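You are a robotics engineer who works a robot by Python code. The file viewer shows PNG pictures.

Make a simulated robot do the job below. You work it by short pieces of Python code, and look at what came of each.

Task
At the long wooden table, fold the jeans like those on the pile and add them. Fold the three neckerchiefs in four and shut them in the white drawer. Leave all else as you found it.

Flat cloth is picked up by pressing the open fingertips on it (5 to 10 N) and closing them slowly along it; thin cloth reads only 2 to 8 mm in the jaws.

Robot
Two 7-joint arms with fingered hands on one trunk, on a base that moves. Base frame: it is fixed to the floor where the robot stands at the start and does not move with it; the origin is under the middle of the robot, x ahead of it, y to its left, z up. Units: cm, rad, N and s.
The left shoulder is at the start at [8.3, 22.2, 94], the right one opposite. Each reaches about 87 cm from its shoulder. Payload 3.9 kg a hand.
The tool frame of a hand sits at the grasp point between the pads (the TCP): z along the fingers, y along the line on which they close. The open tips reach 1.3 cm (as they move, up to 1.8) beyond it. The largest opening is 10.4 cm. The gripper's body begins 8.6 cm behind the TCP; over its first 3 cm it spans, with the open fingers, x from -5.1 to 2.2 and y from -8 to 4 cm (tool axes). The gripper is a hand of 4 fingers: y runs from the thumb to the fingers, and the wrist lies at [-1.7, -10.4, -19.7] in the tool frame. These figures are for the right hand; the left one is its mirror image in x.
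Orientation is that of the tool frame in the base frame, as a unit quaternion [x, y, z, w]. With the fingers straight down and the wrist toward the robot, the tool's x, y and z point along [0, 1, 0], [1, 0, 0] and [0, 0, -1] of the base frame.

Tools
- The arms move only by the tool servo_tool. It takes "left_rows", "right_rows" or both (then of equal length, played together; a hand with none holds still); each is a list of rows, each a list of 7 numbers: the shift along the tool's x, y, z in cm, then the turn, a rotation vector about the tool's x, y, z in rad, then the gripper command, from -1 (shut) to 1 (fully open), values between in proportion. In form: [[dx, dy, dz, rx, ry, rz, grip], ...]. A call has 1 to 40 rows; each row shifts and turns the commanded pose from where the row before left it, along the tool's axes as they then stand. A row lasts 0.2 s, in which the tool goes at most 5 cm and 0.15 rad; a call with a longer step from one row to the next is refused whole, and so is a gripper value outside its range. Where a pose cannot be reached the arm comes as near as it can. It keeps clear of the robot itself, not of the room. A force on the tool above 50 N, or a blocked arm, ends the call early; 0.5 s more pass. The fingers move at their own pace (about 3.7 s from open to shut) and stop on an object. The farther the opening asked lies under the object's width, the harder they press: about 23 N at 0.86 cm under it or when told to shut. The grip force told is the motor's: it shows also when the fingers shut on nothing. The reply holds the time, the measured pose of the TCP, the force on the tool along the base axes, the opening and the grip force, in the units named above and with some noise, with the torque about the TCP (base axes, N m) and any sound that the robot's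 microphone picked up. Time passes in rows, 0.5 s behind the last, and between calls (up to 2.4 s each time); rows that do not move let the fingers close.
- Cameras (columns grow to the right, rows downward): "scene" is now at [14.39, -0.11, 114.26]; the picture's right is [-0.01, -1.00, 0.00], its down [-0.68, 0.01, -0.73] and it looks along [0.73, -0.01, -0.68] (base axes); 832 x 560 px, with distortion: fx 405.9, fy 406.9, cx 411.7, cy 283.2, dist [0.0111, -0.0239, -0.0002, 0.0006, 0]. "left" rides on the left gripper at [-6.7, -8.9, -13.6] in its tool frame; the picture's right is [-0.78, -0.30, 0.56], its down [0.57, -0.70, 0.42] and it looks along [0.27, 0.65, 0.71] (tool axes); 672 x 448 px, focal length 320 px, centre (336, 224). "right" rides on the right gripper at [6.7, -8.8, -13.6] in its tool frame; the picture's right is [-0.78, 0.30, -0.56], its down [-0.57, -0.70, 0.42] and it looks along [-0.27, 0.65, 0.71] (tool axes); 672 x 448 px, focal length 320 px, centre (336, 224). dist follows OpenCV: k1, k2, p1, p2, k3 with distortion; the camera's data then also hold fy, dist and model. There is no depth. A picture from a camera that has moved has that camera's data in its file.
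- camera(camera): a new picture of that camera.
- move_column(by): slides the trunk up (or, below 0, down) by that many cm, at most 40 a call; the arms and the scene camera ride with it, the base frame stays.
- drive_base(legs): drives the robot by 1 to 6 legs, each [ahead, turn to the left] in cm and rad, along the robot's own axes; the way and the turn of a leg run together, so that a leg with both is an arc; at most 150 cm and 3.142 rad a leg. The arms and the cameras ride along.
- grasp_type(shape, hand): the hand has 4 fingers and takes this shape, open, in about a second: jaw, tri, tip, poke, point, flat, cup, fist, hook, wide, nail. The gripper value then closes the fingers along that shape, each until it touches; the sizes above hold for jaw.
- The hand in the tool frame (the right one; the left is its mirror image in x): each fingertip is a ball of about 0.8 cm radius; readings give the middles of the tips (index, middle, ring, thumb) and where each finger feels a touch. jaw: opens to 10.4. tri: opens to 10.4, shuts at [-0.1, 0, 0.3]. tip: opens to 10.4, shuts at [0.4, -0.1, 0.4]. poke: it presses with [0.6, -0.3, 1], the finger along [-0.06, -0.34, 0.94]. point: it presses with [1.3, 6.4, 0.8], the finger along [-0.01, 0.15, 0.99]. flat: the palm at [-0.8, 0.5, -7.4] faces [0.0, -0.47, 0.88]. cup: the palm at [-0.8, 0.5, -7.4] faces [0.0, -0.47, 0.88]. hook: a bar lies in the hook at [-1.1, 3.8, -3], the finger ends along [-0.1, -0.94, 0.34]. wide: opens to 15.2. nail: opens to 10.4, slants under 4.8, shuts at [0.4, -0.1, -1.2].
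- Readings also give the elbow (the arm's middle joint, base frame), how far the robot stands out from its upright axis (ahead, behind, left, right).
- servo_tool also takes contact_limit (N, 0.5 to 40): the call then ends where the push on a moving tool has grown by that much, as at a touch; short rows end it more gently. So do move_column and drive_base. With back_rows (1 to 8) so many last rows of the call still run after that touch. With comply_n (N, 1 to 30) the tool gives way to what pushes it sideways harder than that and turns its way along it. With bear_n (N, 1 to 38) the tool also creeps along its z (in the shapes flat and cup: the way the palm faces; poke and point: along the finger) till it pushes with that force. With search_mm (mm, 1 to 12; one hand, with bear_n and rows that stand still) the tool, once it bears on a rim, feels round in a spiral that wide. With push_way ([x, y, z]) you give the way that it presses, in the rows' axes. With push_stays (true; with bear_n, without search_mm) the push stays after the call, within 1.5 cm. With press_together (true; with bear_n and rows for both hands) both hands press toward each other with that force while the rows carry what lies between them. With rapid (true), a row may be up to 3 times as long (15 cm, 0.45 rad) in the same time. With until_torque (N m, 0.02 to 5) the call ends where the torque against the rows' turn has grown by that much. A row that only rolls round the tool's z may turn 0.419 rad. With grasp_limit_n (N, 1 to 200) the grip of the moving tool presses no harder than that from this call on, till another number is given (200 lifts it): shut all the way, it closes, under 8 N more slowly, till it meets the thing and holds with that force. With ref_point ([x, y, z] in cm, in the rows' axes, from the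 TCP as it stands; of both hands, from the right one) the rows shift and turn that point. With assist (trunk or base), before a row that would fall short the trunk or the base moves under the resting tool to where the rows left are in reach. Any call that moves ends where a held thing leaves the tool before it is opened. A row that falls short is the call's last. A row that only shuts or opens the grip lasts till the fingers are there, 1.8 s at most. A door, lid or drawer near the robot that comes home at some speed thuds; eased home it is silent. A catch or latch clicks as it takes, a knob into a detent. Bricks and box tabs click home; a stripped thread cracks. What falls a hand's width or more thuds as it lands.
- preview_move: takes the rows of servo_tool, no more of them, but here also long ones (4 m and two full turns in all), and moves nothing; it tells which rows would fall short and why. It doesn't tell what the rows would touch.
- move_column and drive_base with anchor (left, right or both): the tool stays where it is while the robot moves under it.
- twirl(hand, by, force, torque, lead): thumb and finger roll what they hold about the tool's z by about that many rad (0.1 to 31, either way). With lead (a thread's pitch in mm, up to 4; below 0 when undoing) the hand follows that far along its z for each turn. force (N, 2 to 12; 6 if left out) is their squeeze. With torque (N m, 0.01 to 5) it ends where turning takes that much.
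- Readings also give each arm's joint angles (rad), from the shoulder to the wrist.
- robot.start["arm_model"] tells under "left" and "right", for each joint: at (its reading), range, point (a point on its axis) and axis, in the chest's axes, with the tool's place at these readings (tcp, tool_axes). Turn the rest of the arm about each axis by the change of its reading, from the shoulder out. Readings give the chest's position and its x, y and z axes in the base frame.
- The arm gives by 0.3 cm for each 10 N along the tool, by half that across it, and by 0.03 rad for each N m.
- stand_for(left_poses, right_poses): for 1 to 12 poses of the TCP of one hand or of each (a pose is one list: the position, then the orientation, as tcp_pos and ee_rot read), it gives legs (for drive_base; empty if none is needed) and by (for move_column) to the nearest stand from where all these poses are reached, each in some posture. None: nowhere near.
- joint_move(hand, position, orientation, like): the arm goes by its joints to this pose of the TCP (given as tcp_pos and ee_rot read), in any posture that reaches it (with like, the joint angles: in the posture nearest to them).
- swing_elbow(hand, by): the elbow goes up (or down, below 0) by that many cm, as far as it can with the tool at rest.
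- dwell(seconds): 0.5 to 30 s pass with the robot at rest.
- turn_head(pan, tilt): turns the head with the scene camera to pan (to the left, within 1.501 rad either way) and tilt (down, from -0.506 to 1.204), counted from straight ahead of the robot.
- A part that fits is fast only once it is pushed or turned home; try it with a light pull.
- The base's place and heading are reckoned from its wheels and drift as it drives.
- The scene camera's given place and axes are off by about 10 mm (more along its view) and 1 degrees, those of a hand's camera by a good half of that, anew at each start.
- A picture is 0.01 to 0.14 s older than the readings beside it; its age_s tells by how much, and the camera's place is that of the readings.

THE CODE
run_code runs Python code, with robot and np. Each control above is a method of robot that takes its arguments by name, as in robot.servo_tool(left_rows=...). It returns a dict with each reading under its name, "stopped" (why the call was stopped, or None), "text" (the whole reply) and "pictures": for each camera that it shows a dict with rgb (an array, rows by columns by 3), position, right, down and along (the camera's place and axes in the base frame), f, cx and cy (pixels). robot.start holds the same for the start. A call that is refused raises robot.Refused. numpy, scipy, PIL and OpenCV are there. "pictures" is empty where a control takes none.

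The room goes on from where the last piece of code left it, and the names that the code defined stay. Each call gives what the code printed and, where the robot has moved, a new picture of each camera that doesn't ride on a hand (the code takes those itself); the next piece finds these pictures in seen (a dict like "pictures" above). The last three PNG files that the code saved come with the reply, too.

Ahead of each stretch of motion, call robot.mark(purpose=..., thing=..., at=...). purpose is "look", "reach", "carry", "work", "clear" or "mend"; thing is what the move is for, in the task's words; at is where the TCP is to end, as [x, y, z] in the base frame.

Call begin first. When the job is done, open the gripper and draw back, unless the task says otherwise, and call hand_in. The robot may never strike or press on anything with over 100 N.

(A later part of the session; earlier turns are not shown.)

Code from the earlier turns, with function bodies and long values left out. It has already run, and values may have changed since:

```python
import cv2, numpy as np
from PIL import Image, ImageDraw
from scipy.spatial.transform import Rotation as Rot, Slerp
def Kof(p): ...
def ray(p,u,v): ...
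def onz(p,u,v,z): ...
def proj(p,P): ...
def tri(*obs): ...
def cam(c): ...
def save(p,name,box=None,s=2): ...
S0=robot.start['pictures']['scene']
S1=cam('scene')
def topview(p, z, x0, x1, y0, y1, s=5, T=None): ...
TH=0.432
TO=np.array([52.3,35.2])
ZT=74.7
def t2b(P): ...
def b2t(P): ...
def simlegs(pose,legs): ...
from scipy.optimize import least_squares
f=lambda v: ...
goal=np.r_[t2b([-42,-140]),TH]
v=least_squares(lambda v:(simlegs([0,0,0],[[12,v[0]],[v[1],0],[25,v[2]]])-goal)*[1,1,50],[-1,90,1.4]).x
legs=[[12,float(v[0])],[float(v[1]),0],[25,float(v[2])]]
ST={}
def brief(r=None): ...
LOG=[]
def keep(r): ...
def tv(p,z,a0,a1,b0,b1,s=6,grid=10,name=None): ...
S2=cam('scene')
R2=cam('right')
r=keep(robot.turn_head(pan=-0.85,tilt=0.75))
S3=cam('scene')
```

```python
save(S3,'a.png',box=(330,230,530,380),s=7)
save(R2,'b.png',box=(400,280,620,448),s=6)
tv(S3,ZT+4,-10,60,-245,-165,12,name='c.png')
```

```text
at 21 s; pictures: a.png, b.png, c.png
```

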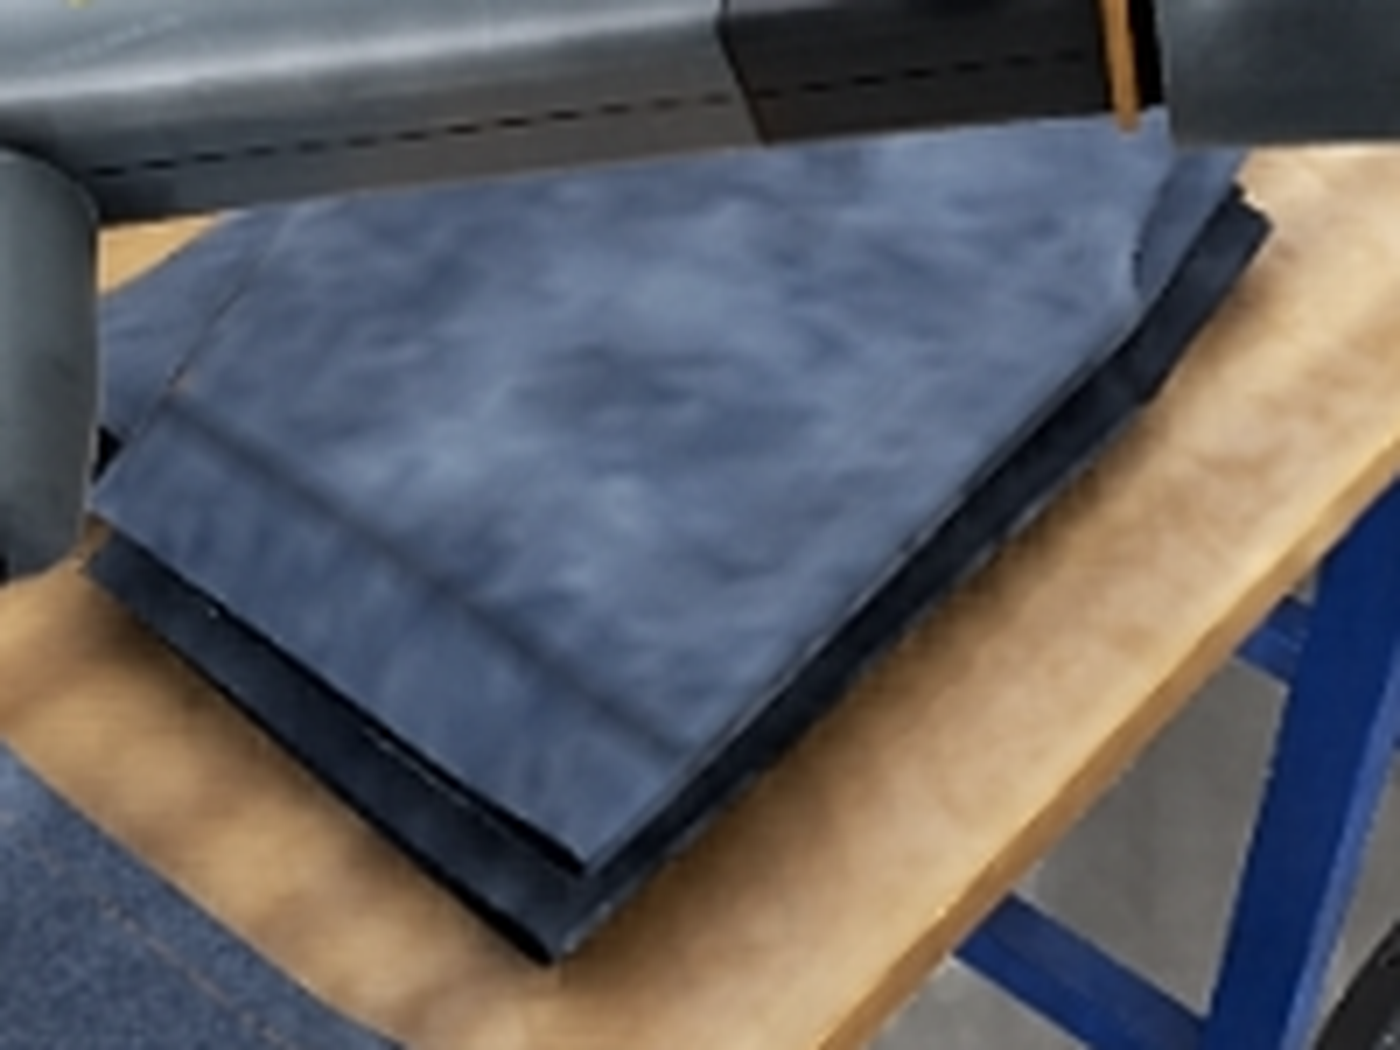

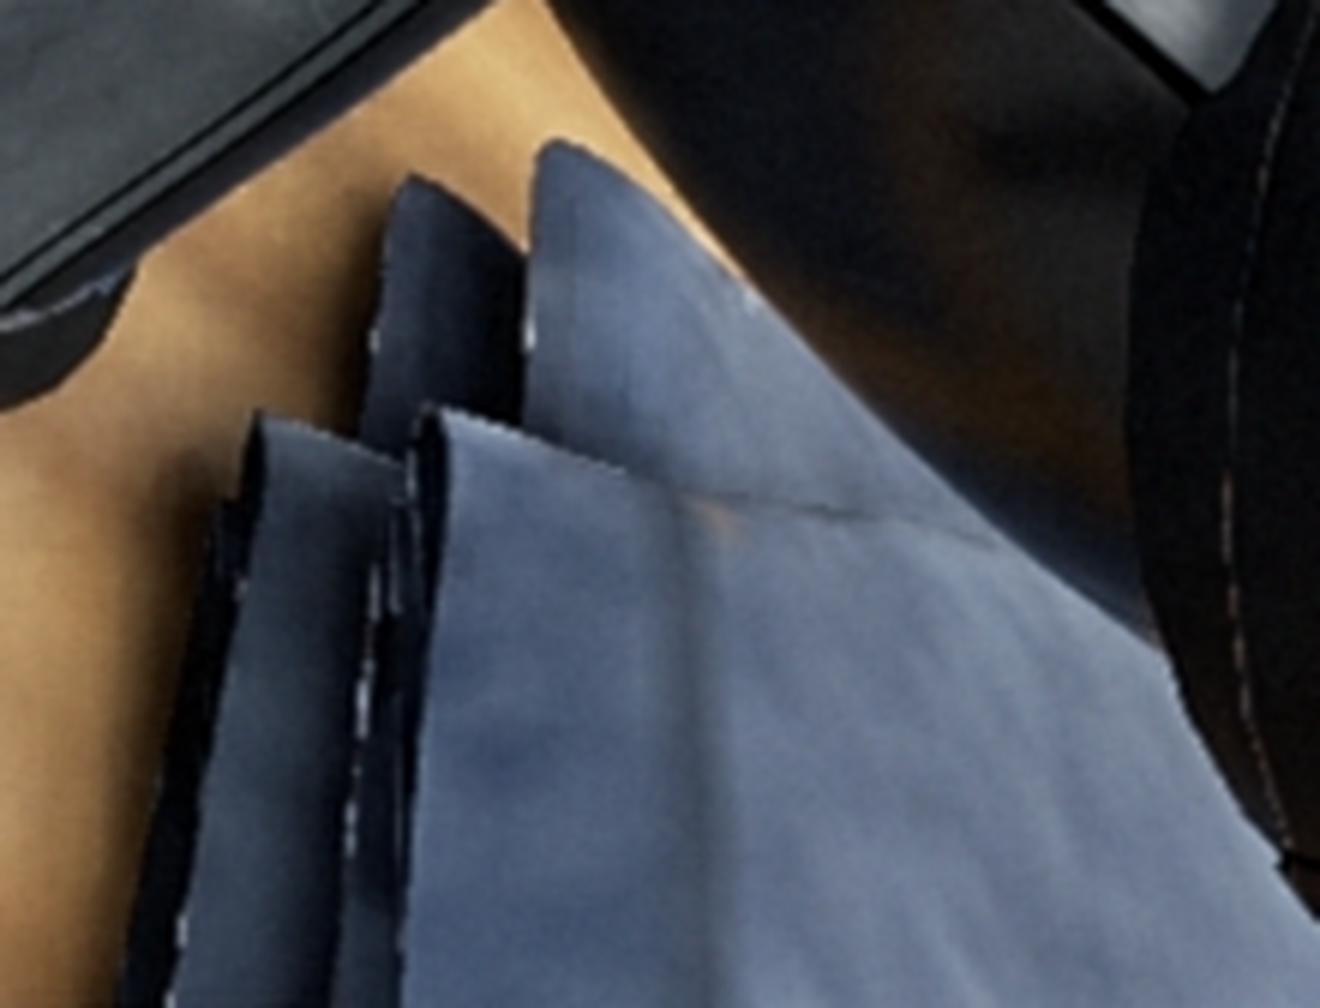

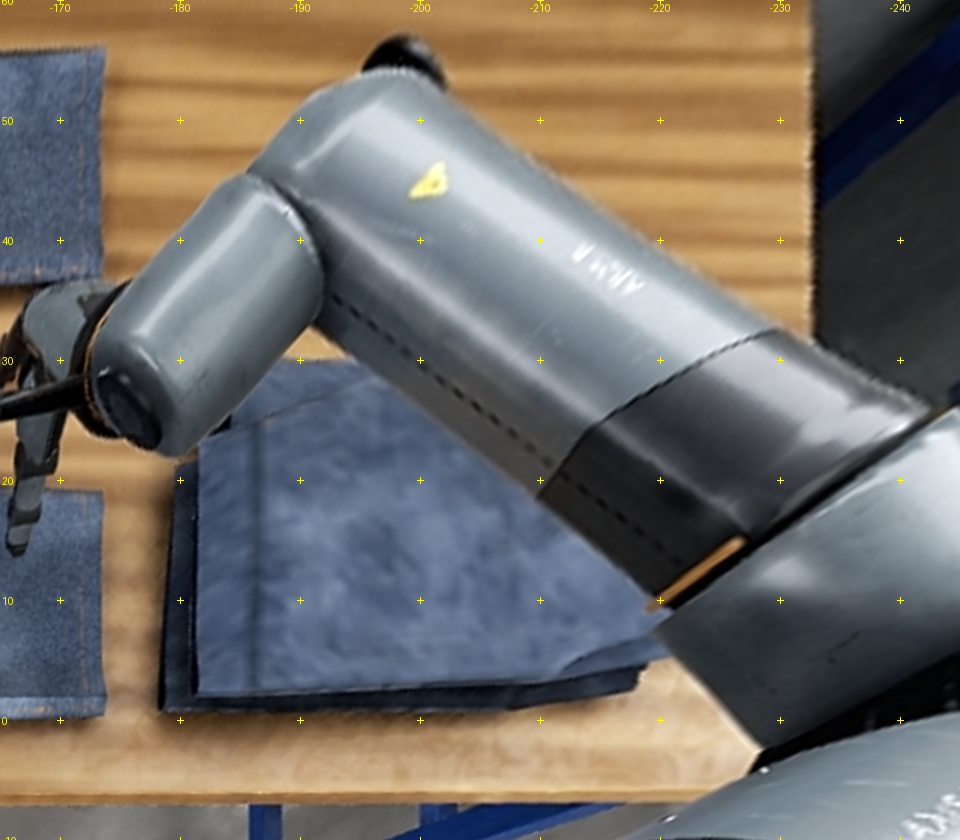

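```python
robot.mark(purpose='look',thing='table edge and jeans',at=ST['right_tcp_pos'])
r=keep(robot.turn_head(pan=0.0,tilt=1.2))
S4=cam('scene'); save(S4,'a.png')
print(S4['position'],b2t(S4['position']),S4['along'])
```

```text
[  83.3  -102.46  138.54] [ -29.48 -137.99  138.54] [ 0.33  0.15 -0.93]
at 23 s; pictures: scene, a.png
```

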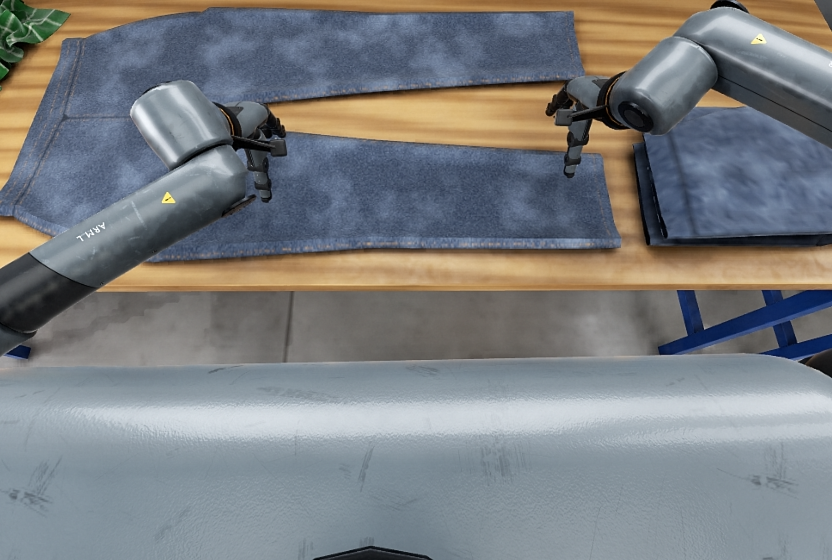

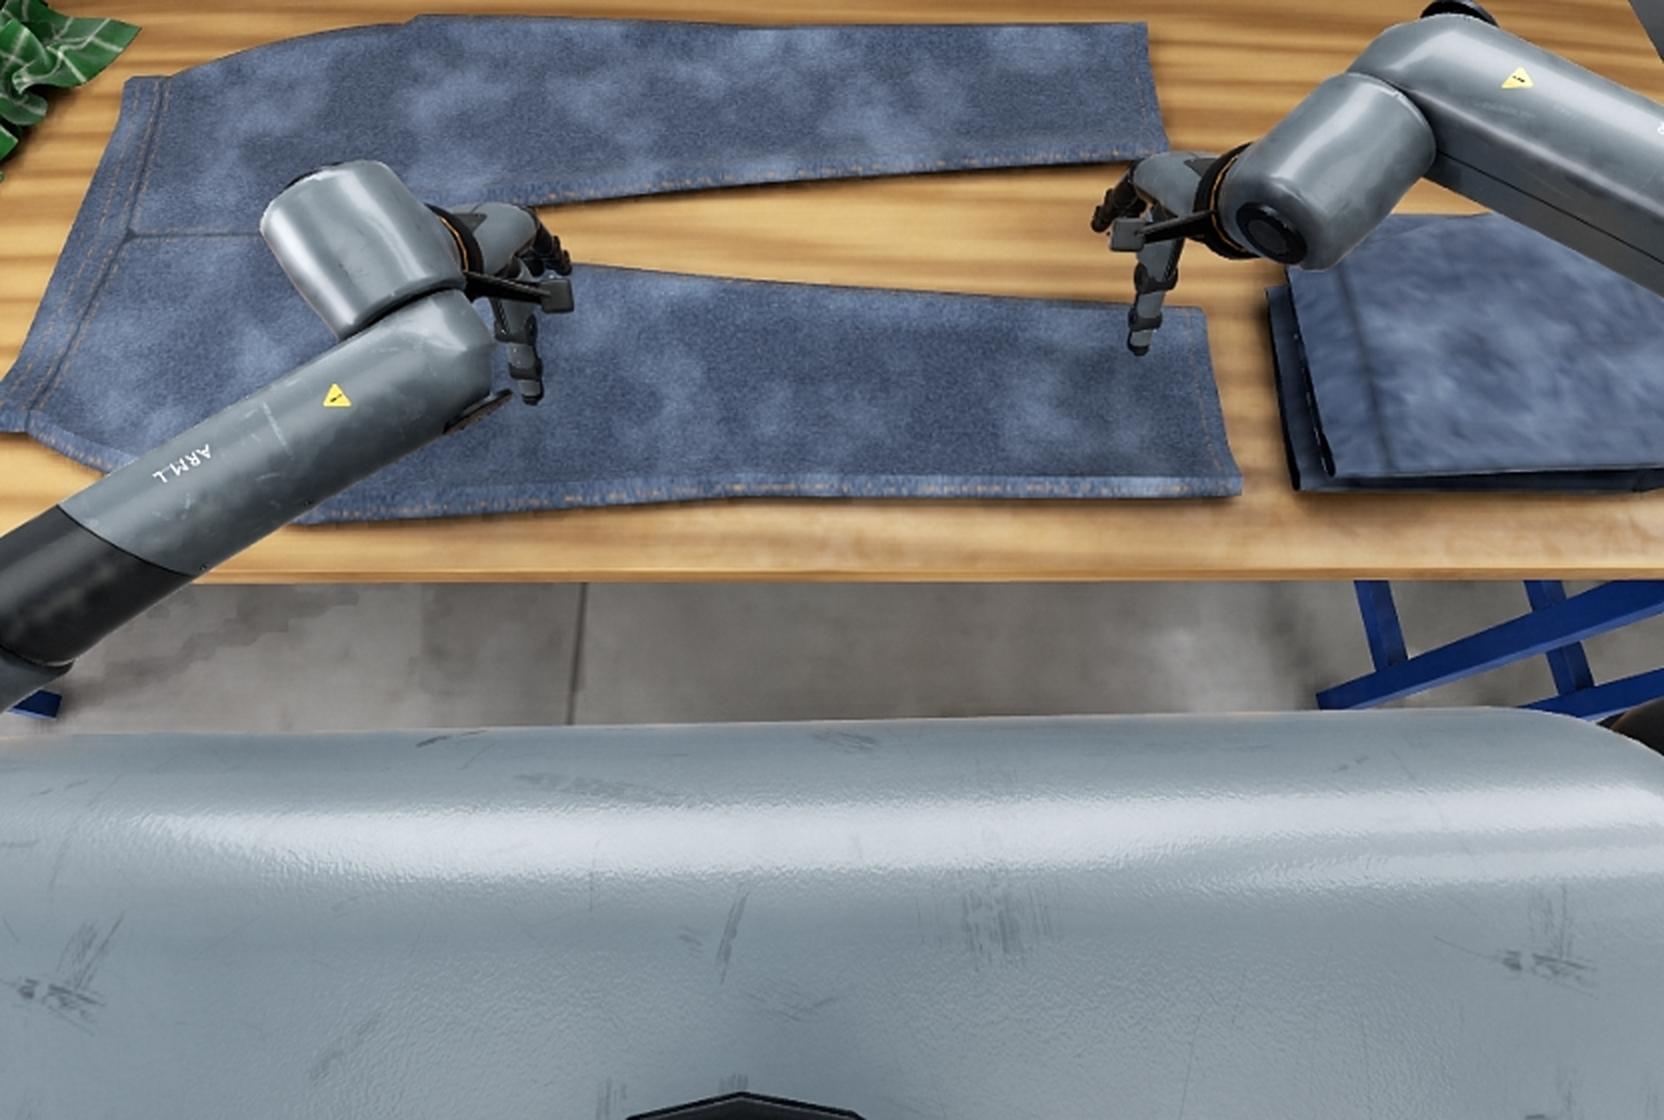

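```python
RD=Rot.from_matrix(np.array([[0,1,0],[1,0,0],[0,0,-1.]]).T)
def ori(yaw=0,pitch=0,roll=0):
    # table frame; yaw of the tool's y from +a (deg, left +); pitch>0: fingers swing toward tool +y ; roll>0: fingers swing toward tool +x
    return Rot.from_euler('z',yaw,degrees=True)*RD*Rot.from_euler('x',-pitch,degrees=True)*Rot.from_euler('y',roll,degrees=True)
def RT(): return Rot.from_euler('z',TH)
def pose(h):
    return b2t(np.array(ST[h+'_tcp_pos'])), RT().inv()*Rot.from_quat(ST[h+'_ee_rot'])
def wpose(p,R): return [float(x) for x in t2b(np.array(p,float))]+[float(x) for x in (RT()*R).as_quat()]
def torows(p0,R0,seq):
    rows=[];p=np.array(p0,float);R=R0
    for q,Q,g in seq:
        d=R.inv().apply(np.array(q)-p); w=(R.inv()*Q).as_rotvec()
        rows.append([float(x) for x in d]+[float(x) for x in w]+[float(np.clip(g,-1,1))]); p=np.array(q,float);R=Q
    return rows
def base(): 
    x=ST['robot x, y, heading']; return np.r_[b2t(np.array(x[:2])),x[2]-TH]
print(base(), pose('right')[1].as_matrix().round(2))
# probe own body
B=base()
for z in (72,50,30,15):
  p0,R0_=pose('right'); Rq=ori(90,60,0)
  seq=[(np.array([B[0]+45,B[1]-5,z+10]),Rq,1)]+[(np.array([B[0]+x,B[1]-0,z]),Rq,1) for x in (40,35,30,26,22,18,14,10)]
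  try:
    r=robot.preview_move(right_rows=torows(p0,R0_,seq)); print(z,r['text'][:900]); 
  except Exception as e: print(e)
for tl in (0,20,35):
  L=[wpose([52,-66,76],ori(45,tl))]; Rr=[wpose([59,-171,76],ori(-45,tl))]
  r=robot.stand_for(left_poses=L,right_poses=Rr); print(tl,r['text'][:400])
  if r.get('legs'): 
      q=simlegs(ST['robot x, y, heading'],r['legs']); print(b2t(q[:2]),q[2]-TH)
```

```text
[ -40.53 -138.06    0.  ] [[ 0.    1.   -0.  ]
 [ 1.   -0.   -0.01]
 [-0.01 -0.   -1.  ]]
72 right hand would fall short: row 9 (row 9: joint 5, 7 at its end (1 is at the shoulder); short by 4.2 cm and 0.017 rad; another posture of the arm reaches the last pose; with assist the robot looks for a place from which the rows are in reach)
right fingertips at the last pose, as now bent (base frame): [[80.0, -100.6, 77.0], [82.0, -99.5, 77.0], [84.3, -98.8, 77.2], [83.6, -105.6, 66.8]]
50 right hand would fall short: row 1, 2, 3, 4, 5, 6, 7, 8, 9 (row 1: joint 5 at its end (1 is at the shoulder); short by 6.7 cm and 0.332 rad; the last pose is in reach with the trunk moved by -15.0 cm; with assist the robot looks for a place from which the rows are in reach)
right fingertips at the last pose, as now bent (base frame): [[79.9, -100.6, 55.0], [82.0, -99.5, 55.0], [84.3, -98.8, 55.2], [83.6, -105.6, 44.8]]
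30 right hand would fall short: row 1, 2, 3, 4, 5, 6, 7, 8, 9 (row 1: joint 5 at its end (1 is at the shoulder); short by 21.0 cm and 0.733 rad; no clear posture reaches the last pose from here; with assist the robot looks for a place from which the rows are in reach)
right fingertips at the last pose, as now bent (base frame): [[79.9, -100.6, 35.0], [82.0, -99.5, 35.0], [84.3, -98.8, 35.2], [83.6, -105.6, 24.8]]
15 right hand would fall short: row 1, 2, 3, 4, 5, 6, 7, 8, 9 (row 1: joint 5 at its end (1 is at the shoulder); short by 33.2 cm and 0.908 rad; no clear posture reaches the last pose from here; with assist the robot looks for a place from which the rows are in reach)
right fingertips at the last pose, as now bent (base frame): [[79.9, -100.6, 20.0], [82.0, -99.5, 20.0], [84.3, -98.8, 20.2], [83.6, -105.6, 9.8]]
0 legs: [[0.0, 0.644], [37.5, 0.0], [0.0, -0.644]]
by: -20.0
[ -10.54 -115.54] 5.551115123125783e-17
20 legs: [[0.0, 0.464], [33.54, 0.0], [0.0, -0.464]]
by: -20.0
[ -10.53 -123.05] 0.0
35 legs: [[0.0, 0.464], [33.54, 0.0], [0.0, -0.464]]
by: -20.0
[ -10.53 -123.05] 0.0
at 23 s; pictures: scene
```

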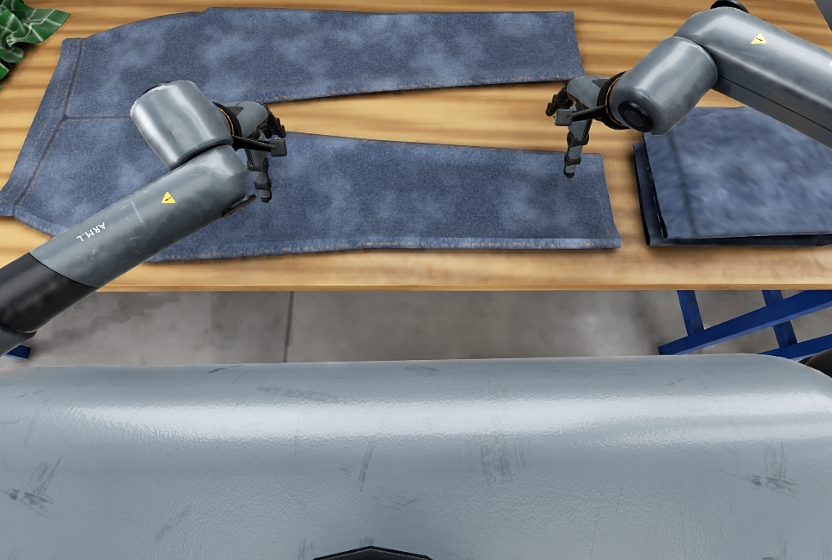

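```python
AM=robot.start['arm_model']
def fk(h,q):
    m=AM[h]; R=np.eye(3); t=np.zeros(3); pts=[]
    for i in range(7):
        ax=np.array(m['axis'][i]); ax=ax/np.linalg.norm(ax); pt=np.array(m['point'][i])
        pts.append(R@pt+t)
        Ri=Rot.from_rotvec(ax*(q[i]-m['at'][i])).as_matrix()
        t=t+R@(pt-Ri@pt); R=R@Ri
    return R@np.array(m['tcp'])+t, R@np.array(m['tool_axes']).T, np.array(pts)
def tochest(p,R,B,cz):
    Rb=Rot.from_euler('z',B[2]); return Rb.inv().apply(np.array(p)-np.array([B[0],B[1],cz])), Rb.inv()*R
def ik(h,p,R,B,cz,q0=None,marg=0.05):
    pc,Rc=tochest(p,R,B,cz); rg=np.array(AM[h]['range']); lo=rg[:,0]+marg; hi=rg[:,1]-marg
    q0=np.clip(np.array(ST[h+'_joint angles'] if q0 is None else q0,float),lo+1e-3,hi-1e-3)
    def f(q):
        x,M,_=fk(h,q); return np.r_[x-pc,30*(Rot.from_matrix(M)*Rc.inv()).as_rotvec(),0.15*(q-q0)]
    s=least_squares(f,q0,bounds=(lo,hi),max_nfev=60); e=f(s.x)
    return s.x,np.linalg.norm(e[:3]),np.linalg.norm(e[3:6])/30
for h in('left','right'):
    x,M,pts=fk(h,ST[h+'_joint angles']); print(x, tochest(*pose(h),base(),ST['chest position'][2])[0]); print(pts)
B=base()
for z in (76,66):
 for x in (12,8,4,0,-4):
  p0,R0_=pose('right'); Rq=ori(90,80,0)
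  seq=[(np.array([B[0]+x,B[1]+2,z]),Rq,1)]
  r=robot.preview_move(right_rows=torows(p0,R0_,seq)); print(z,x,r['text'].split('\n')[0][:260])
```

```text
[ 51.27  20.32 -35.43] [ 51.21  20.48 -35.45]
[[  6.99  15.36   0.01]
 [  7.43  22.29   0.05]
 [  8.88  29.5   -4.55]
 [ 14.73  45.11 -16.41]
 [ 22.99  37.68 -18.51]
 [ 41.    22.11 -15.69]
 [ 44.28  22.08 -20.11]]
[ 54.68 -26.57 -34.3 ] [ 54.51 -26.49 -34.41]
[[  6.99 -15.35   0.01]
 [  8.15 -22.2    0.36]
 [ 10.57 -30.45  -0.76]
 [ 18.94 -48.82  -4.11]
 [ 29.27 -45.19  -6.99]
 [ 44.26 -28.1  -14.63]
 [ 47.56 -28.14 -19.02]]
76 12 right hand would fall short: row 1 (row 1: joint 5, 7 at its end (1 is at the shoulder); short by 1.8 cm and 0.07 rad; another posture of the arm reaches the last pose; with assist the robot looks for a place from which the rows are in reach)
76 8 right hand would fall short: row 1 (row 1: joint 5, 7 at its end (1 is at the shoulder); short by 5.2 cm and 0.175 rad; another posture of the arm reaches the last pose; with assist the robot looks for a place from which the rows are in reach)
76 4 right hand would fall short: row 1 (row 1: joint 5, 7 at its end (1 is at the shoulder); short by 8.6 cm and 0.279 rad; another posture of the arm reaches the last pose; with assist the robot looks for a place from which the rows are in reach)
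76 0 right hand would fall short: row 1 (row 1: joint 5, 7 at its end (1 is at the shoulder); short by 12.3 cm and 0.384 rad; another posture of the arm reaches the last pose; with assist the robot looks for a place from which the rows are in reach)
76 -4 right hand would fall short: row 1 (row 1: joint 5, 7 at its end (1 is at the shoulder); short by 15.5 cm and 0.471 rad; no clear posture reaches the last pose from here; it does with the base -10.0 cm ahead and 0.0 to the left; with assist the robot looks for
66 12 every row is in reach
66 8 right hand would fall short: row 1 (row 1: joint 5, 7 at its end (1 is at the shoulder); short by 3.2 cm and 0.105 rad; another posture of the arm reaches the last pose; with assist the robot looks for a place from which the rows are in reach)
66 4 right hand would fall short: row 1 (row 1: joint 5, 7 at its end (1 is at the shoulder); short by 7.8 cm and 0.244 rad; another posture of the arm reaches the last pose; with assist the robot looks for a place from which the rows are in reach)
66 0 right hand would fall short: row 1 (row 1: joint 5, 7 at its end (1 is at the shoulder); short by 11.7 cm and 0.349 rad; another posture of the arm reaches the last pose; with assist the robot looks for a place from which the rows are in reach)
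66 -4 right hand would fall short: row 1 (row 1: joint 5, 7 at its end (1 is at the shoulder); short by 15.4 cm and 0.454 rad; no clear posture reaches the last pose from here; it does with the base -10.0 cm ahead and 0.0 to the left and the trunk moved by -15.0; wi
at 23 s; pictures: scene
```

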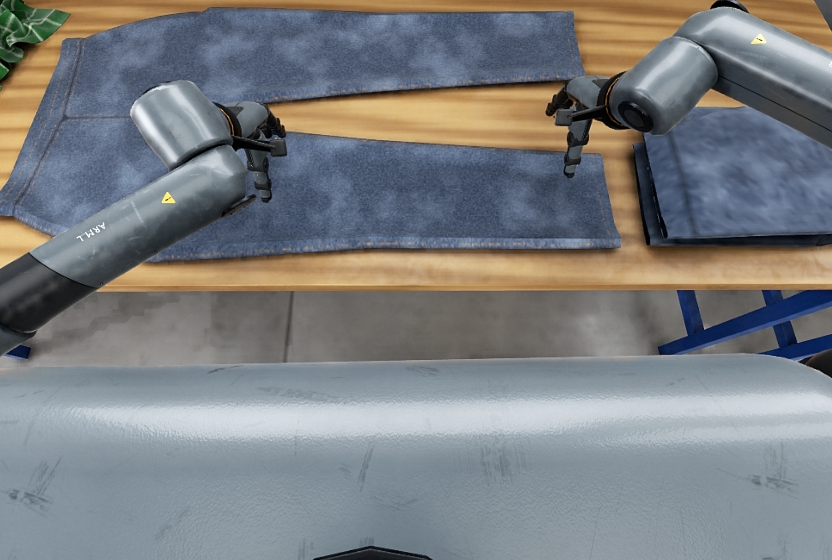

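```python
B=base(); cz=ST['chest position'][2]
import re
def reach(h,p,R):
    p0,R0_=pose(h); r=robot.preview_move(**{h+'_rows':torows(p0,R0_,[(np.array(p),R,1)])}); t=r['text'].split('\n')[0]
    return 'ok' if 'every row' in t else ('other' if 'another posture' in t else 'NO '+t[30:130])
for x in (4,10):
  for dz in (-40,-32,-26,-22,-18,-14):
    print(x,dz,reach('right',[B[0]+x,B[1]+2,cz+dz],ori(90,70,0)),'|',reach('right',[B[0]+x,B[1]-4,cz+dz],ori(120,70,0)))
for ba in (-24,-20,-16):
 for bb in (-120,-125):
  for c in (100,108):
    out=[]
    for h,p,R in (('left',[52,-66,76],ori(30,0)),('right',[59,-171,76],ori(-30,0)),('left',[52,-66,76],ori(30,25)),('right',[59,-171,76],ori(-30,25))):
        q,e,er=ik(h,p,R,[ba,bb,0],c); out.append((round(e,1),round(er,2),round(q[3],2)))
    print(ba,bb,c,[tuple(map(float,o)) for o in out])
```

```text
4 -40 other | other
4 -32 other | ok
4 -26 other | ok
4 -22 NO ow 1 (row 1: the arm would meet the robot's body; short by 13.8 cm and 0.436 rad; the last pose is i | NO ow 1 (row 1: the arm would meet the robot's body; short by 10.3 cm and 0.436 rad; the last pose is i
4 -18 NO ow 1 (row 1: joint 4 at its end (1 is at the shoulder); short by 21.7 cm and 0.698 rad; the last pos | NO ow 1 (row 1: joint 4, 5 at its end (1 is at the shoulder); short by 14.9 cm and 0.593 rad; the last 
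4 -14 NO ow 1 (row 1: joint 1, 4 at its end (1 is at the shoulder); short by 32.9 cm and 1.03 rad; the last p | NO ow 1 (row 1: joint 3 at its end (1 is at the shoulder); short by 44.2 cm and 1.728 rad; the last pos
10 -40 other | ok
10 -32 other | ok
10 -26 other | ok
10 -22 NO ow 1 (row 1: the arm would meet the robot's body; short by 7.2 cm and 0.244 rad; the last pose is in | NO ow 1 (row 1: the arm would meet the robot's body; short by 5.9 cm and 0.262 rad; the last pose is in
10 -18 NO ow 1 (row 1: joint 4 at its end (1 is at the shoulder); short by 17.5 cm and 0.611 rad; the last pos | NO ow 1 (row 1: the arm would meet the robot's body; short by 6.7 cm and 0.297 rad; the last pose is in
10 -14 NO ow 1 (row 1: joint 1, 4 at its end (1 is at the shoulder); short by 21.9 cm and 0.733 rad; the last  | NO ow 1 (row 1: joint 3, 5 at its end (1 is at the shoulder); short by 37.2 cm and 1.588 rad; the last 
-24 -120 100 [(0.0, 0.0, 0.46), (4.3, 0.09, 0.18), (0.0, 0.0, 1.09), (0.0, 0.0, 0.31)]
-24 -120 108 [(0.7, 0.01, 0.37), (5.4, 0.1, 0.17), (0.0, 0.0, 0.88), (1.4, 0.01, 0.13)]
-24 -125 100 [(1.5, 0.03, 0.37), (3.0, 0.06, 0.13), (0.0, 0.0, 0.93), (0.0, 0.0, 0.6)]
-24 -125 108 [(2.5, 0.05, 0.37), (4.1, 0.07, 0.13), (0.0, 0.0, 0.66), (0.0, 0.0, 0.22)]
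-20 -120 100 [(0.0, 0.0, 0.97), (1.8, 0.04, 0.19), (0.0, 0.0, 1.32), (0.0, 0.0, 0.81)]
-20 -120 108 [(0.0, 0.0, 0.84), (2.7, 0.06, 0.18), (0.0, 0.0, 1.13), (0.0, 0.0, 0.61)]
-20 -125 100 [(0.0, 0.0, 0.69), (0.3, 0.01, 0.18), (0.0, 0.0, 1.18), (0.0, 0.0, 0.96)]
-20 -125 108 [(0.0, 0.0, 0.43), (1.2, 0.02, 0.15), (0.0, 0.0, 0.98), (0.0, 0.0, 0.81)]
-16 -120 100 [(0.0, 0.0, 1.24), (0.0, 0.0, 0.46), (0.0, 0.0, 1.5), (0.0, 0.0, 1.09)]
-16 -120 108 [(0.0, 0.0, 1.14), (0.2, 0.01, 0.26), (0.0, 0.0, 1.33), (0.0, 0.0, 0.96)]
-16 -125 100 [(0.0, 0.0, 1.05), (0.0, 0.0, 0.68), (0.0, 0.0, 1.37), (0.0, 0.0, 1.21)]
-16 -125 108 [(0.0, 0.0, 0.94), (0.0, 0.0, 0.55), (0.0, 0.0, 1.2), (0.0, 0.0, 1.1)]
at 23 s; pictures: scene
```

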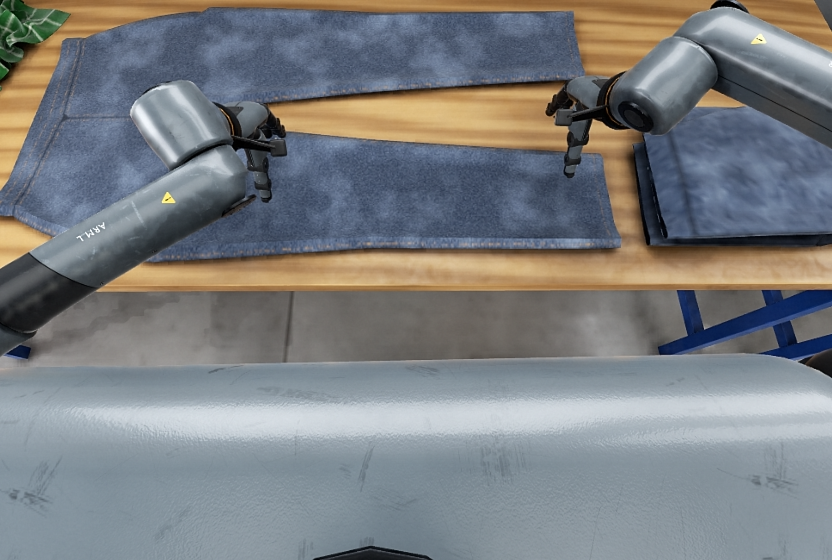

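```python
def scurve(da,db,h1=0.0):
    B=base(); goal=np.array([B[0]+da,B[1]+db,h1])
    sg=np.sign(da) if abs(da)>1e-6 else 1
    th0=2*np.arctan2(db*sg,abs(da)); d0=np.hypot(da,db)/2*sg
    s=least_squares(lambda v:(simlegs(B,[[v[0],v[1]],[v[0],v[2]]])-goal)*[1,1,50],[d0,th0,-th0]).x
    return [[float(s[0]),float(s[1])],[float(s[0]),float(s[2])]]
B=base(); legs=scurve(-17-B[0],-124.5-B[1]); print(legs)
robot.mark(purpose='reach',thing='jeans',at=wpose([37,-151,87],RD)[:3])
r=keep(robot.drive_base(legs=legs)); brief(); print([l for l in r['text'].split('\n') if not l.startswith(('left_','right_'))])
r=keep(robot.turn_head(pan=0.0,tilt=0.85))
S5=cam('scene'); tv(S5,ZT+1,-10,85,-200,-40,10,name='a.png')
```

```text
[[14.214276512645435, 1.0454979969798601], [14.214276512645435, -1.0454979969798601]]
t 29.0 stopped None base [ -17.05 -124.35] 0.001 chest z 121.32
  left [  34.08 -104.08   85.86] F [0.2, 0.1, 0.3] w 10.38 gf 0.1 elbow [ -2.59 -79.39 104.91] q [0.216, 0.99, -0.709, 2.169, 0.321, -1.194, 1.042]
  right [  37.55 -151.02   86.88] F [0.0, 0.1, -0.2] w 10.38 gf 0.0 elbow [   1.93 -173.32  117.21] q [0.604, 1.358, -0.843, 1.855, -2.248, 0.869, -2.314]
['time: 29.0', 'trunk travel left (down, up): [-66.6, 27.4]', 'robot x, y, heading: [88.88, -84.87, 0.433]', 'stands out: [62.0, 24.0, 53.0, 56.0]', 'chest position: [88.88, -85.1, 121.32]', 'chest axes: [[0.9071, 0.421, -0.0005], [-0.421, 0.9071, 0.0003], [0.0006, -0.0001, 1.0]]', 'head pan, tilt: [-0.002, 1.201]']
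at 30 s; pictures: scene, a.png
```

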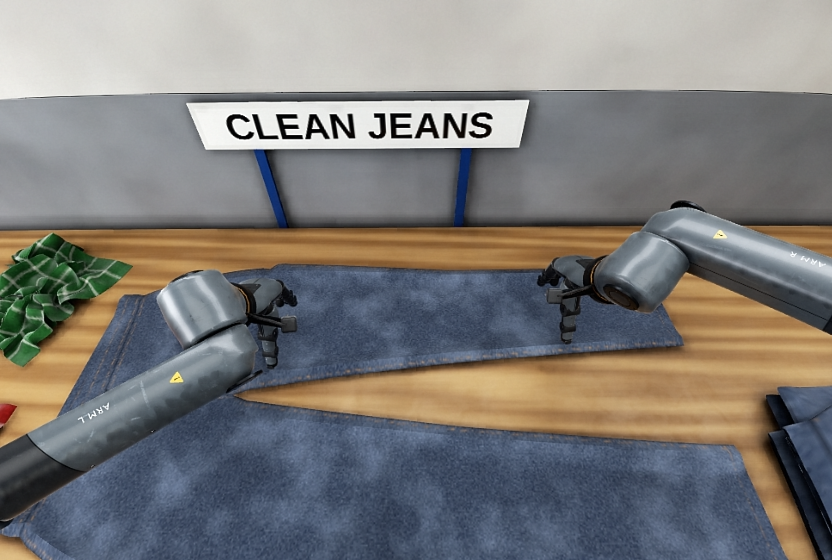

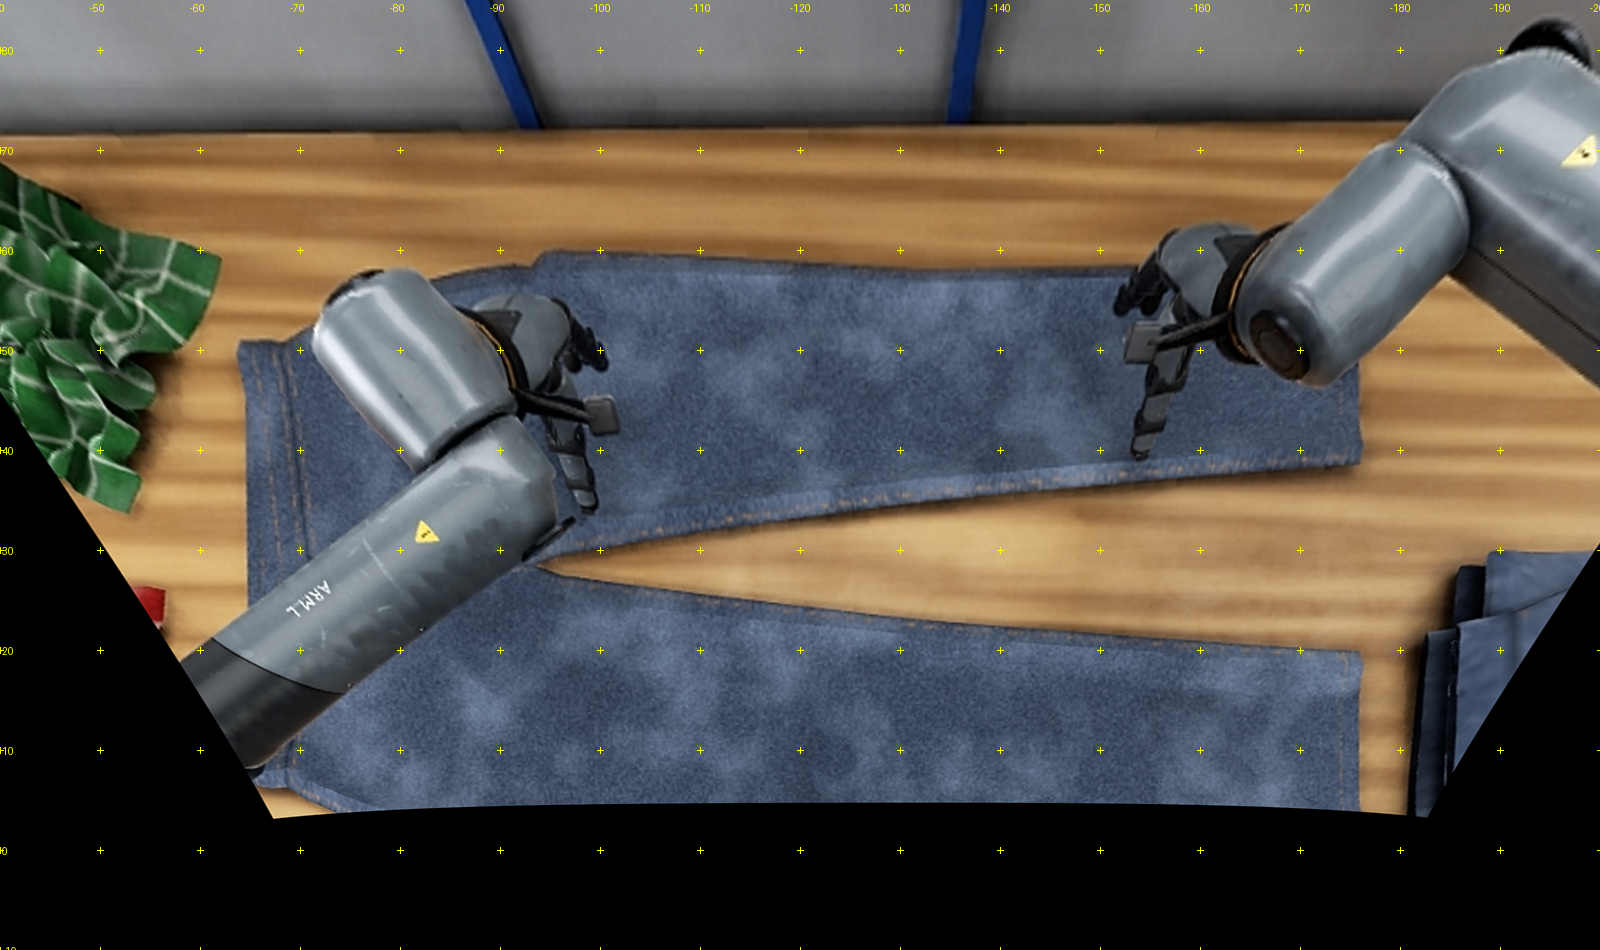

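```python
def tipsw(h,st=None):
    st=st or ST
    return np.array(st[h+'_tcp_pos'])+Rot.from_quat(st[h+'_ee_rot']).apply(np.array(st[h+'_fingertips']))
def crop_marks(p,pts,box,s):
    im=Image.fromarray(p['rgb']).crop(box); im=im.resize((im.width*s,im.height*s),Image.BICUBIC); d=ImageDraw.Draw(im)
    for u,v in pts:
        x=(u+0.5-box[0])*s;y=(v+0.5-box[1])*s; d.ellipse([x-3,y-3,x+3,y+3],outline=(255,0,0))
    return im
def hcat(ims,name):
    W=sum(i.width for i in ims);H=max(i.height for i in ims);o=Image.new('RGB',(W,H));x=0
    for i in ims:o.paste(i,(x,0));x+=i.width
    o.save(name)
ST5=dict(ST); L5=cam('left');R5=cam('right')
pl=proj(S5,tipsw('left'));pr=proj(S5,tipsw('right'));print(pl,pr)
hcat([crop_marks(S5,pl,(240,270,320,390),8),crop_marks(S5,pr,(520,245,600,365),8)],'a.png')
hcat([tv(L5,ZT+1,15,80,-150,-80,10),tv(R5,ZT+1,15,80,-190,-110,10)],'b.png')
hcat([crop_marks(L5,proj(L5,tipsw('left')),(200,150,450,448),3),crop_marks(R5,proj(R5,tipsw('right')),(230,150,480,448),3)],'c.png')
```

```text
[[300.71 307.23]
 [288.31 307.34]
 [273.59 305.24]
 [278.56 367.42]] [[555.32 287.85]
 [567.32 288.29]
 [581.74 286.83]
 [580.53 345.21]]
at 30 s; pictures: a.png, b.png, c.png
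```

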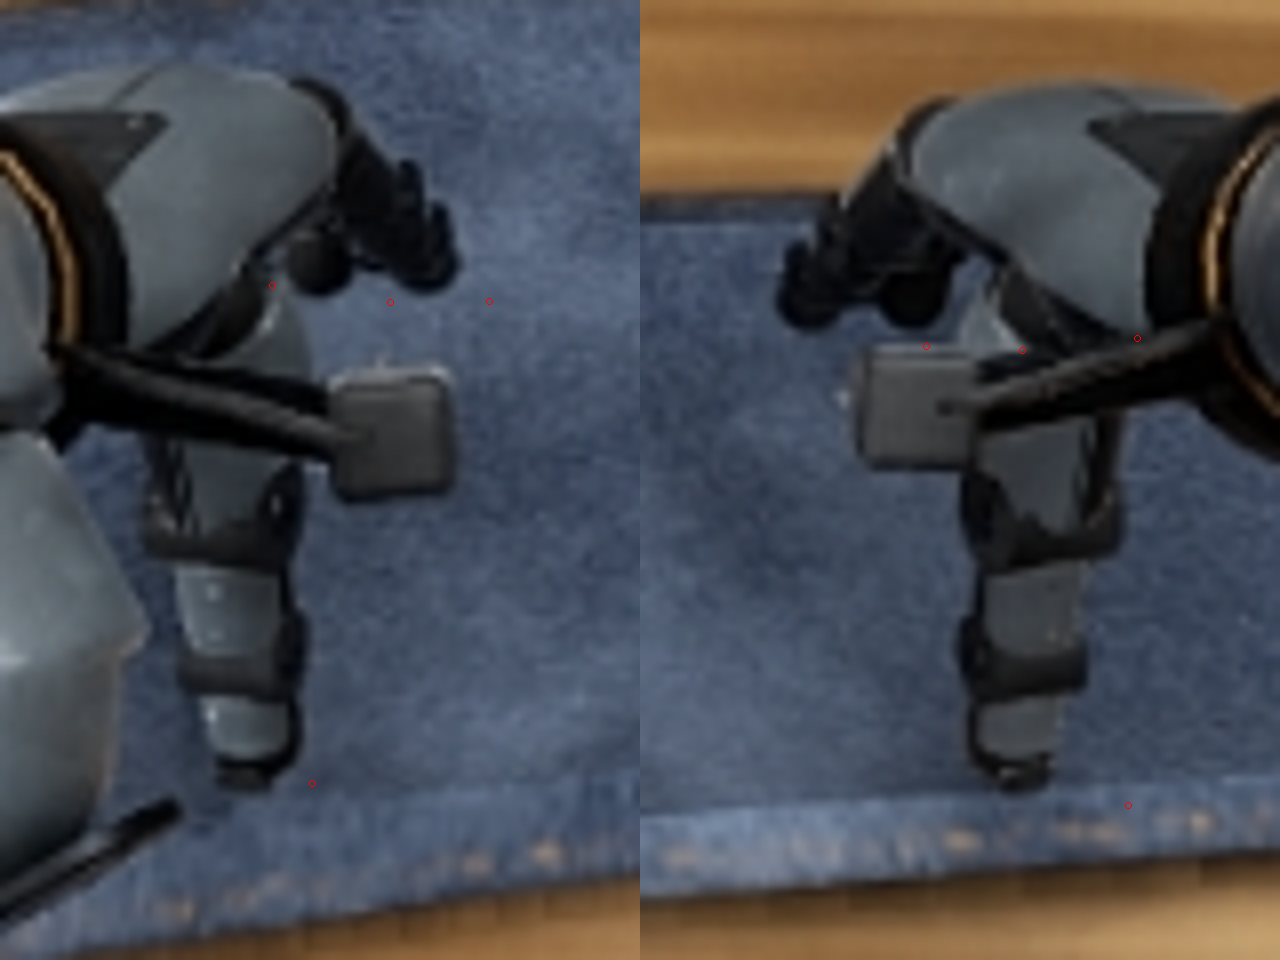

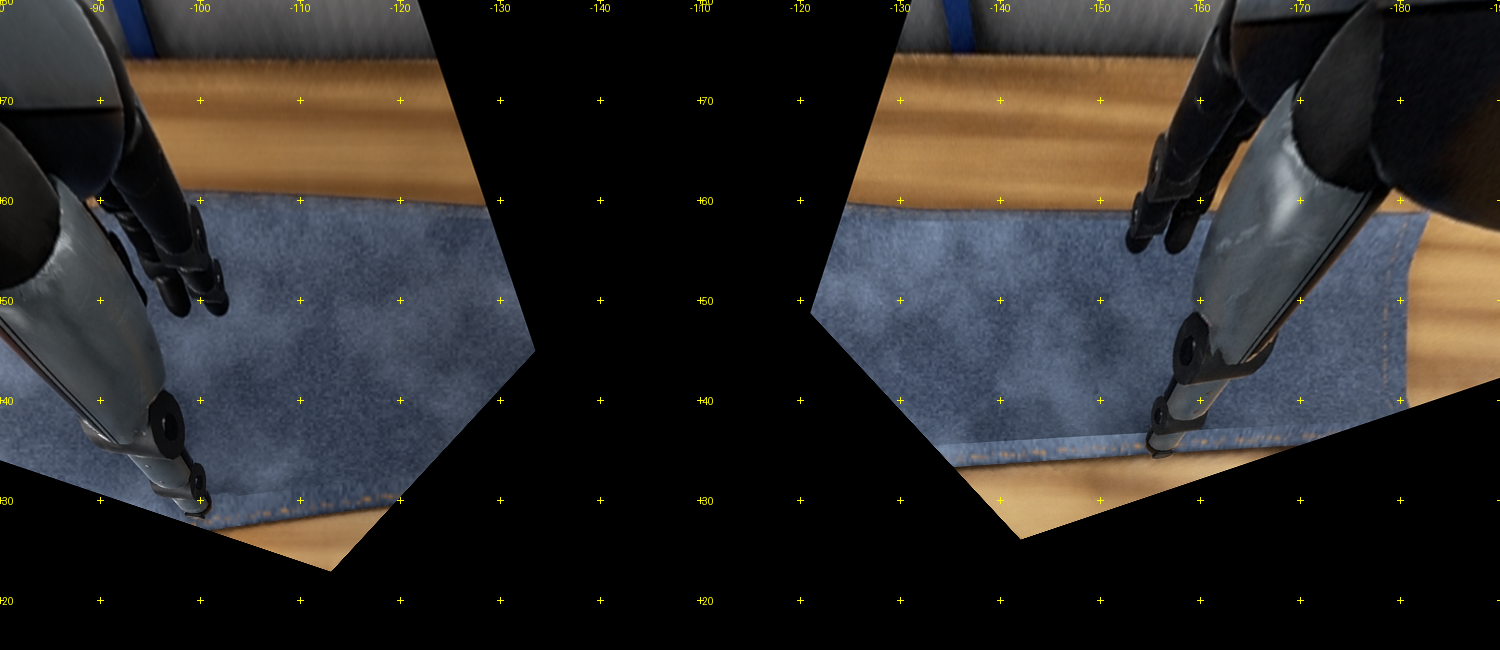

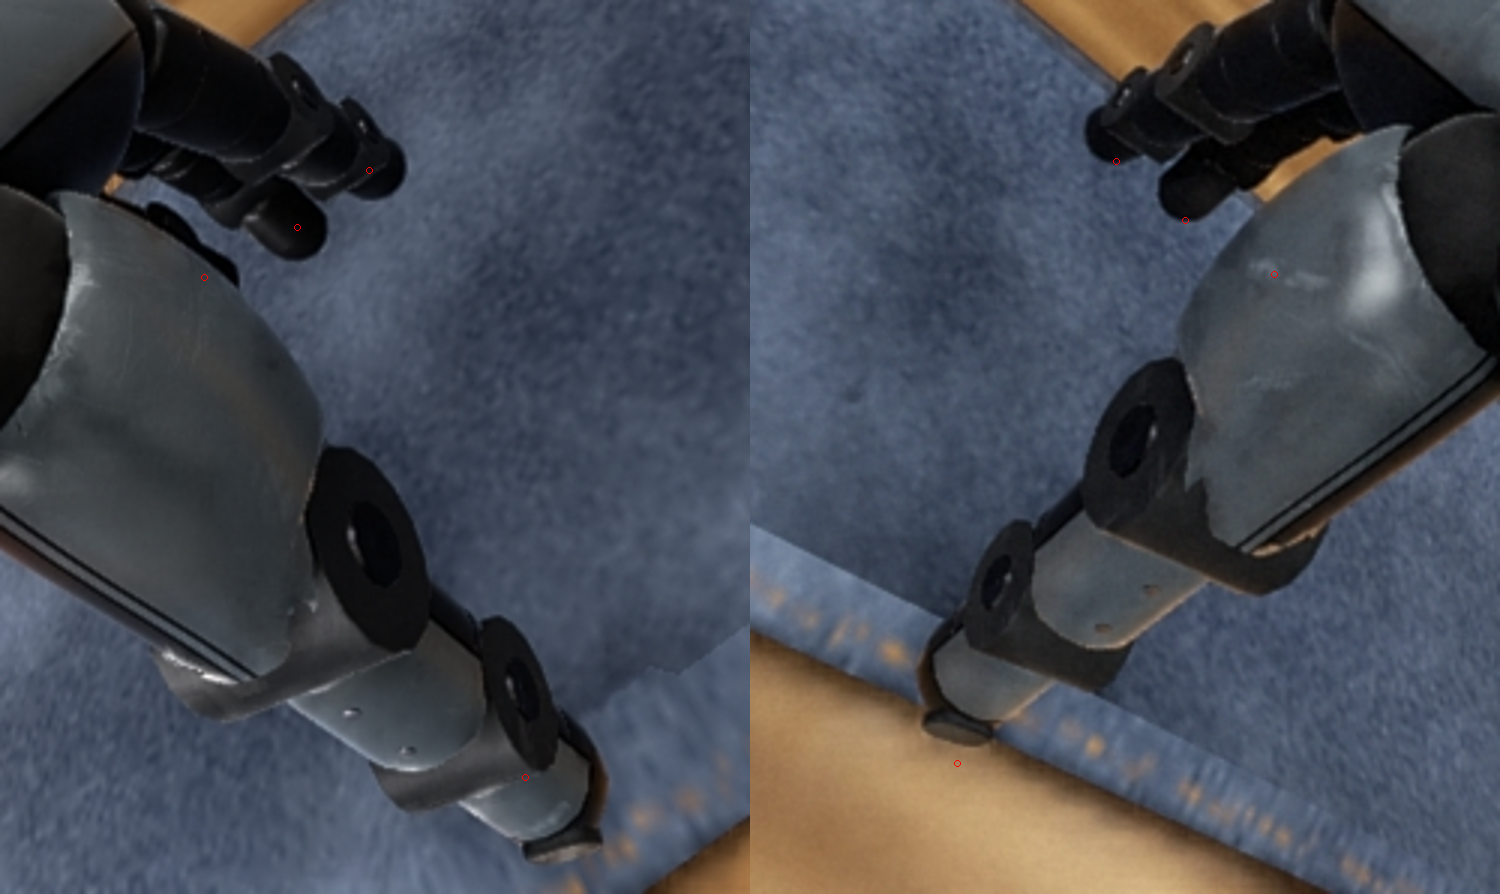

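```python
def inpic(p,P,box=30,s=8):
    uv=proj(p,P); c=uv.mean(0); b=(int(c[0]-45),int(c[1]-60),int(c[0]+45),int(c[1]+60)); return uv,b
ST0={k:v for k,v in robot.start.items() if k not in('pictures',)}
# state at S2/S4: hands as in the reading at 19.8 s
ST2={'left_tcp_pos':[111.23,-67.11,85.88],'left_ee_rot':[0.54,0.842,-0.004,-0.002],'right_tcp_pos':[133.89,-108.38,86.93],'right_ee_rot':[0.54,0.842,-0.004,0.003],'left_fingertips':ST5['left_fingertips'],'right_fingertips':ST5['right_fingertips']}
def gridcrop(p,uv,b,s):
    im=crop_marks(p,uv,b,s); d=ImageDraw.Draw(im)
    for u in range((b[0]//10+1)*10,b[2],10): d.text(((u+.5-b[0])*s-8,0),str(u),fill=(255,255,0)); d.line([(u+.5-b[0])*s,12,(u+.5-b[0])*s,18],fill=(255,255,0))
    for v in range((b[1]//10+1)*10,b[3],10): d.text((0,(v+.5-b[1])*s-5),str(v),fill=(255,255,0)); d.line([20,(v+.5-b[1])*s,26,(v+.5-b[1])*s],fill=(255,255,0))
    return im
ims=[]
for p,st,h in ((S0,ST0,'left'),(S0,ST0,'right'),(S1,ST0,'right')):
    uv,b=inpic(p,tipsw(h,st)); print(b); ims.append(crop_marks(p,uv,b,6))
hcat(ims,'a.png'); ims=[]
for p,st,h in ((S4,ST2,'left'),(S4,ST2,'right'),(S3,ST2,'right')):
    uv,b=inpic(p,tipsw(h,st)); print(b); ims.append(crop_marks(p,uv,b,6))
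hcat(ims,'b.png')
hcat([tv(L5,79,15,80,-150,-80,8),tv(S5,79,15,80,-150,-80,8)],'c.png')
```

```text
(183, 172, 273, 292)
(583, 146, 673, 266)
(230, 280, 320, 400)
(233, 91, 323, 211)
(537, 69, 627, 189)
(246, 276, 336, 396)
at 30 s; pictures: a.png, b.png, c.png
```

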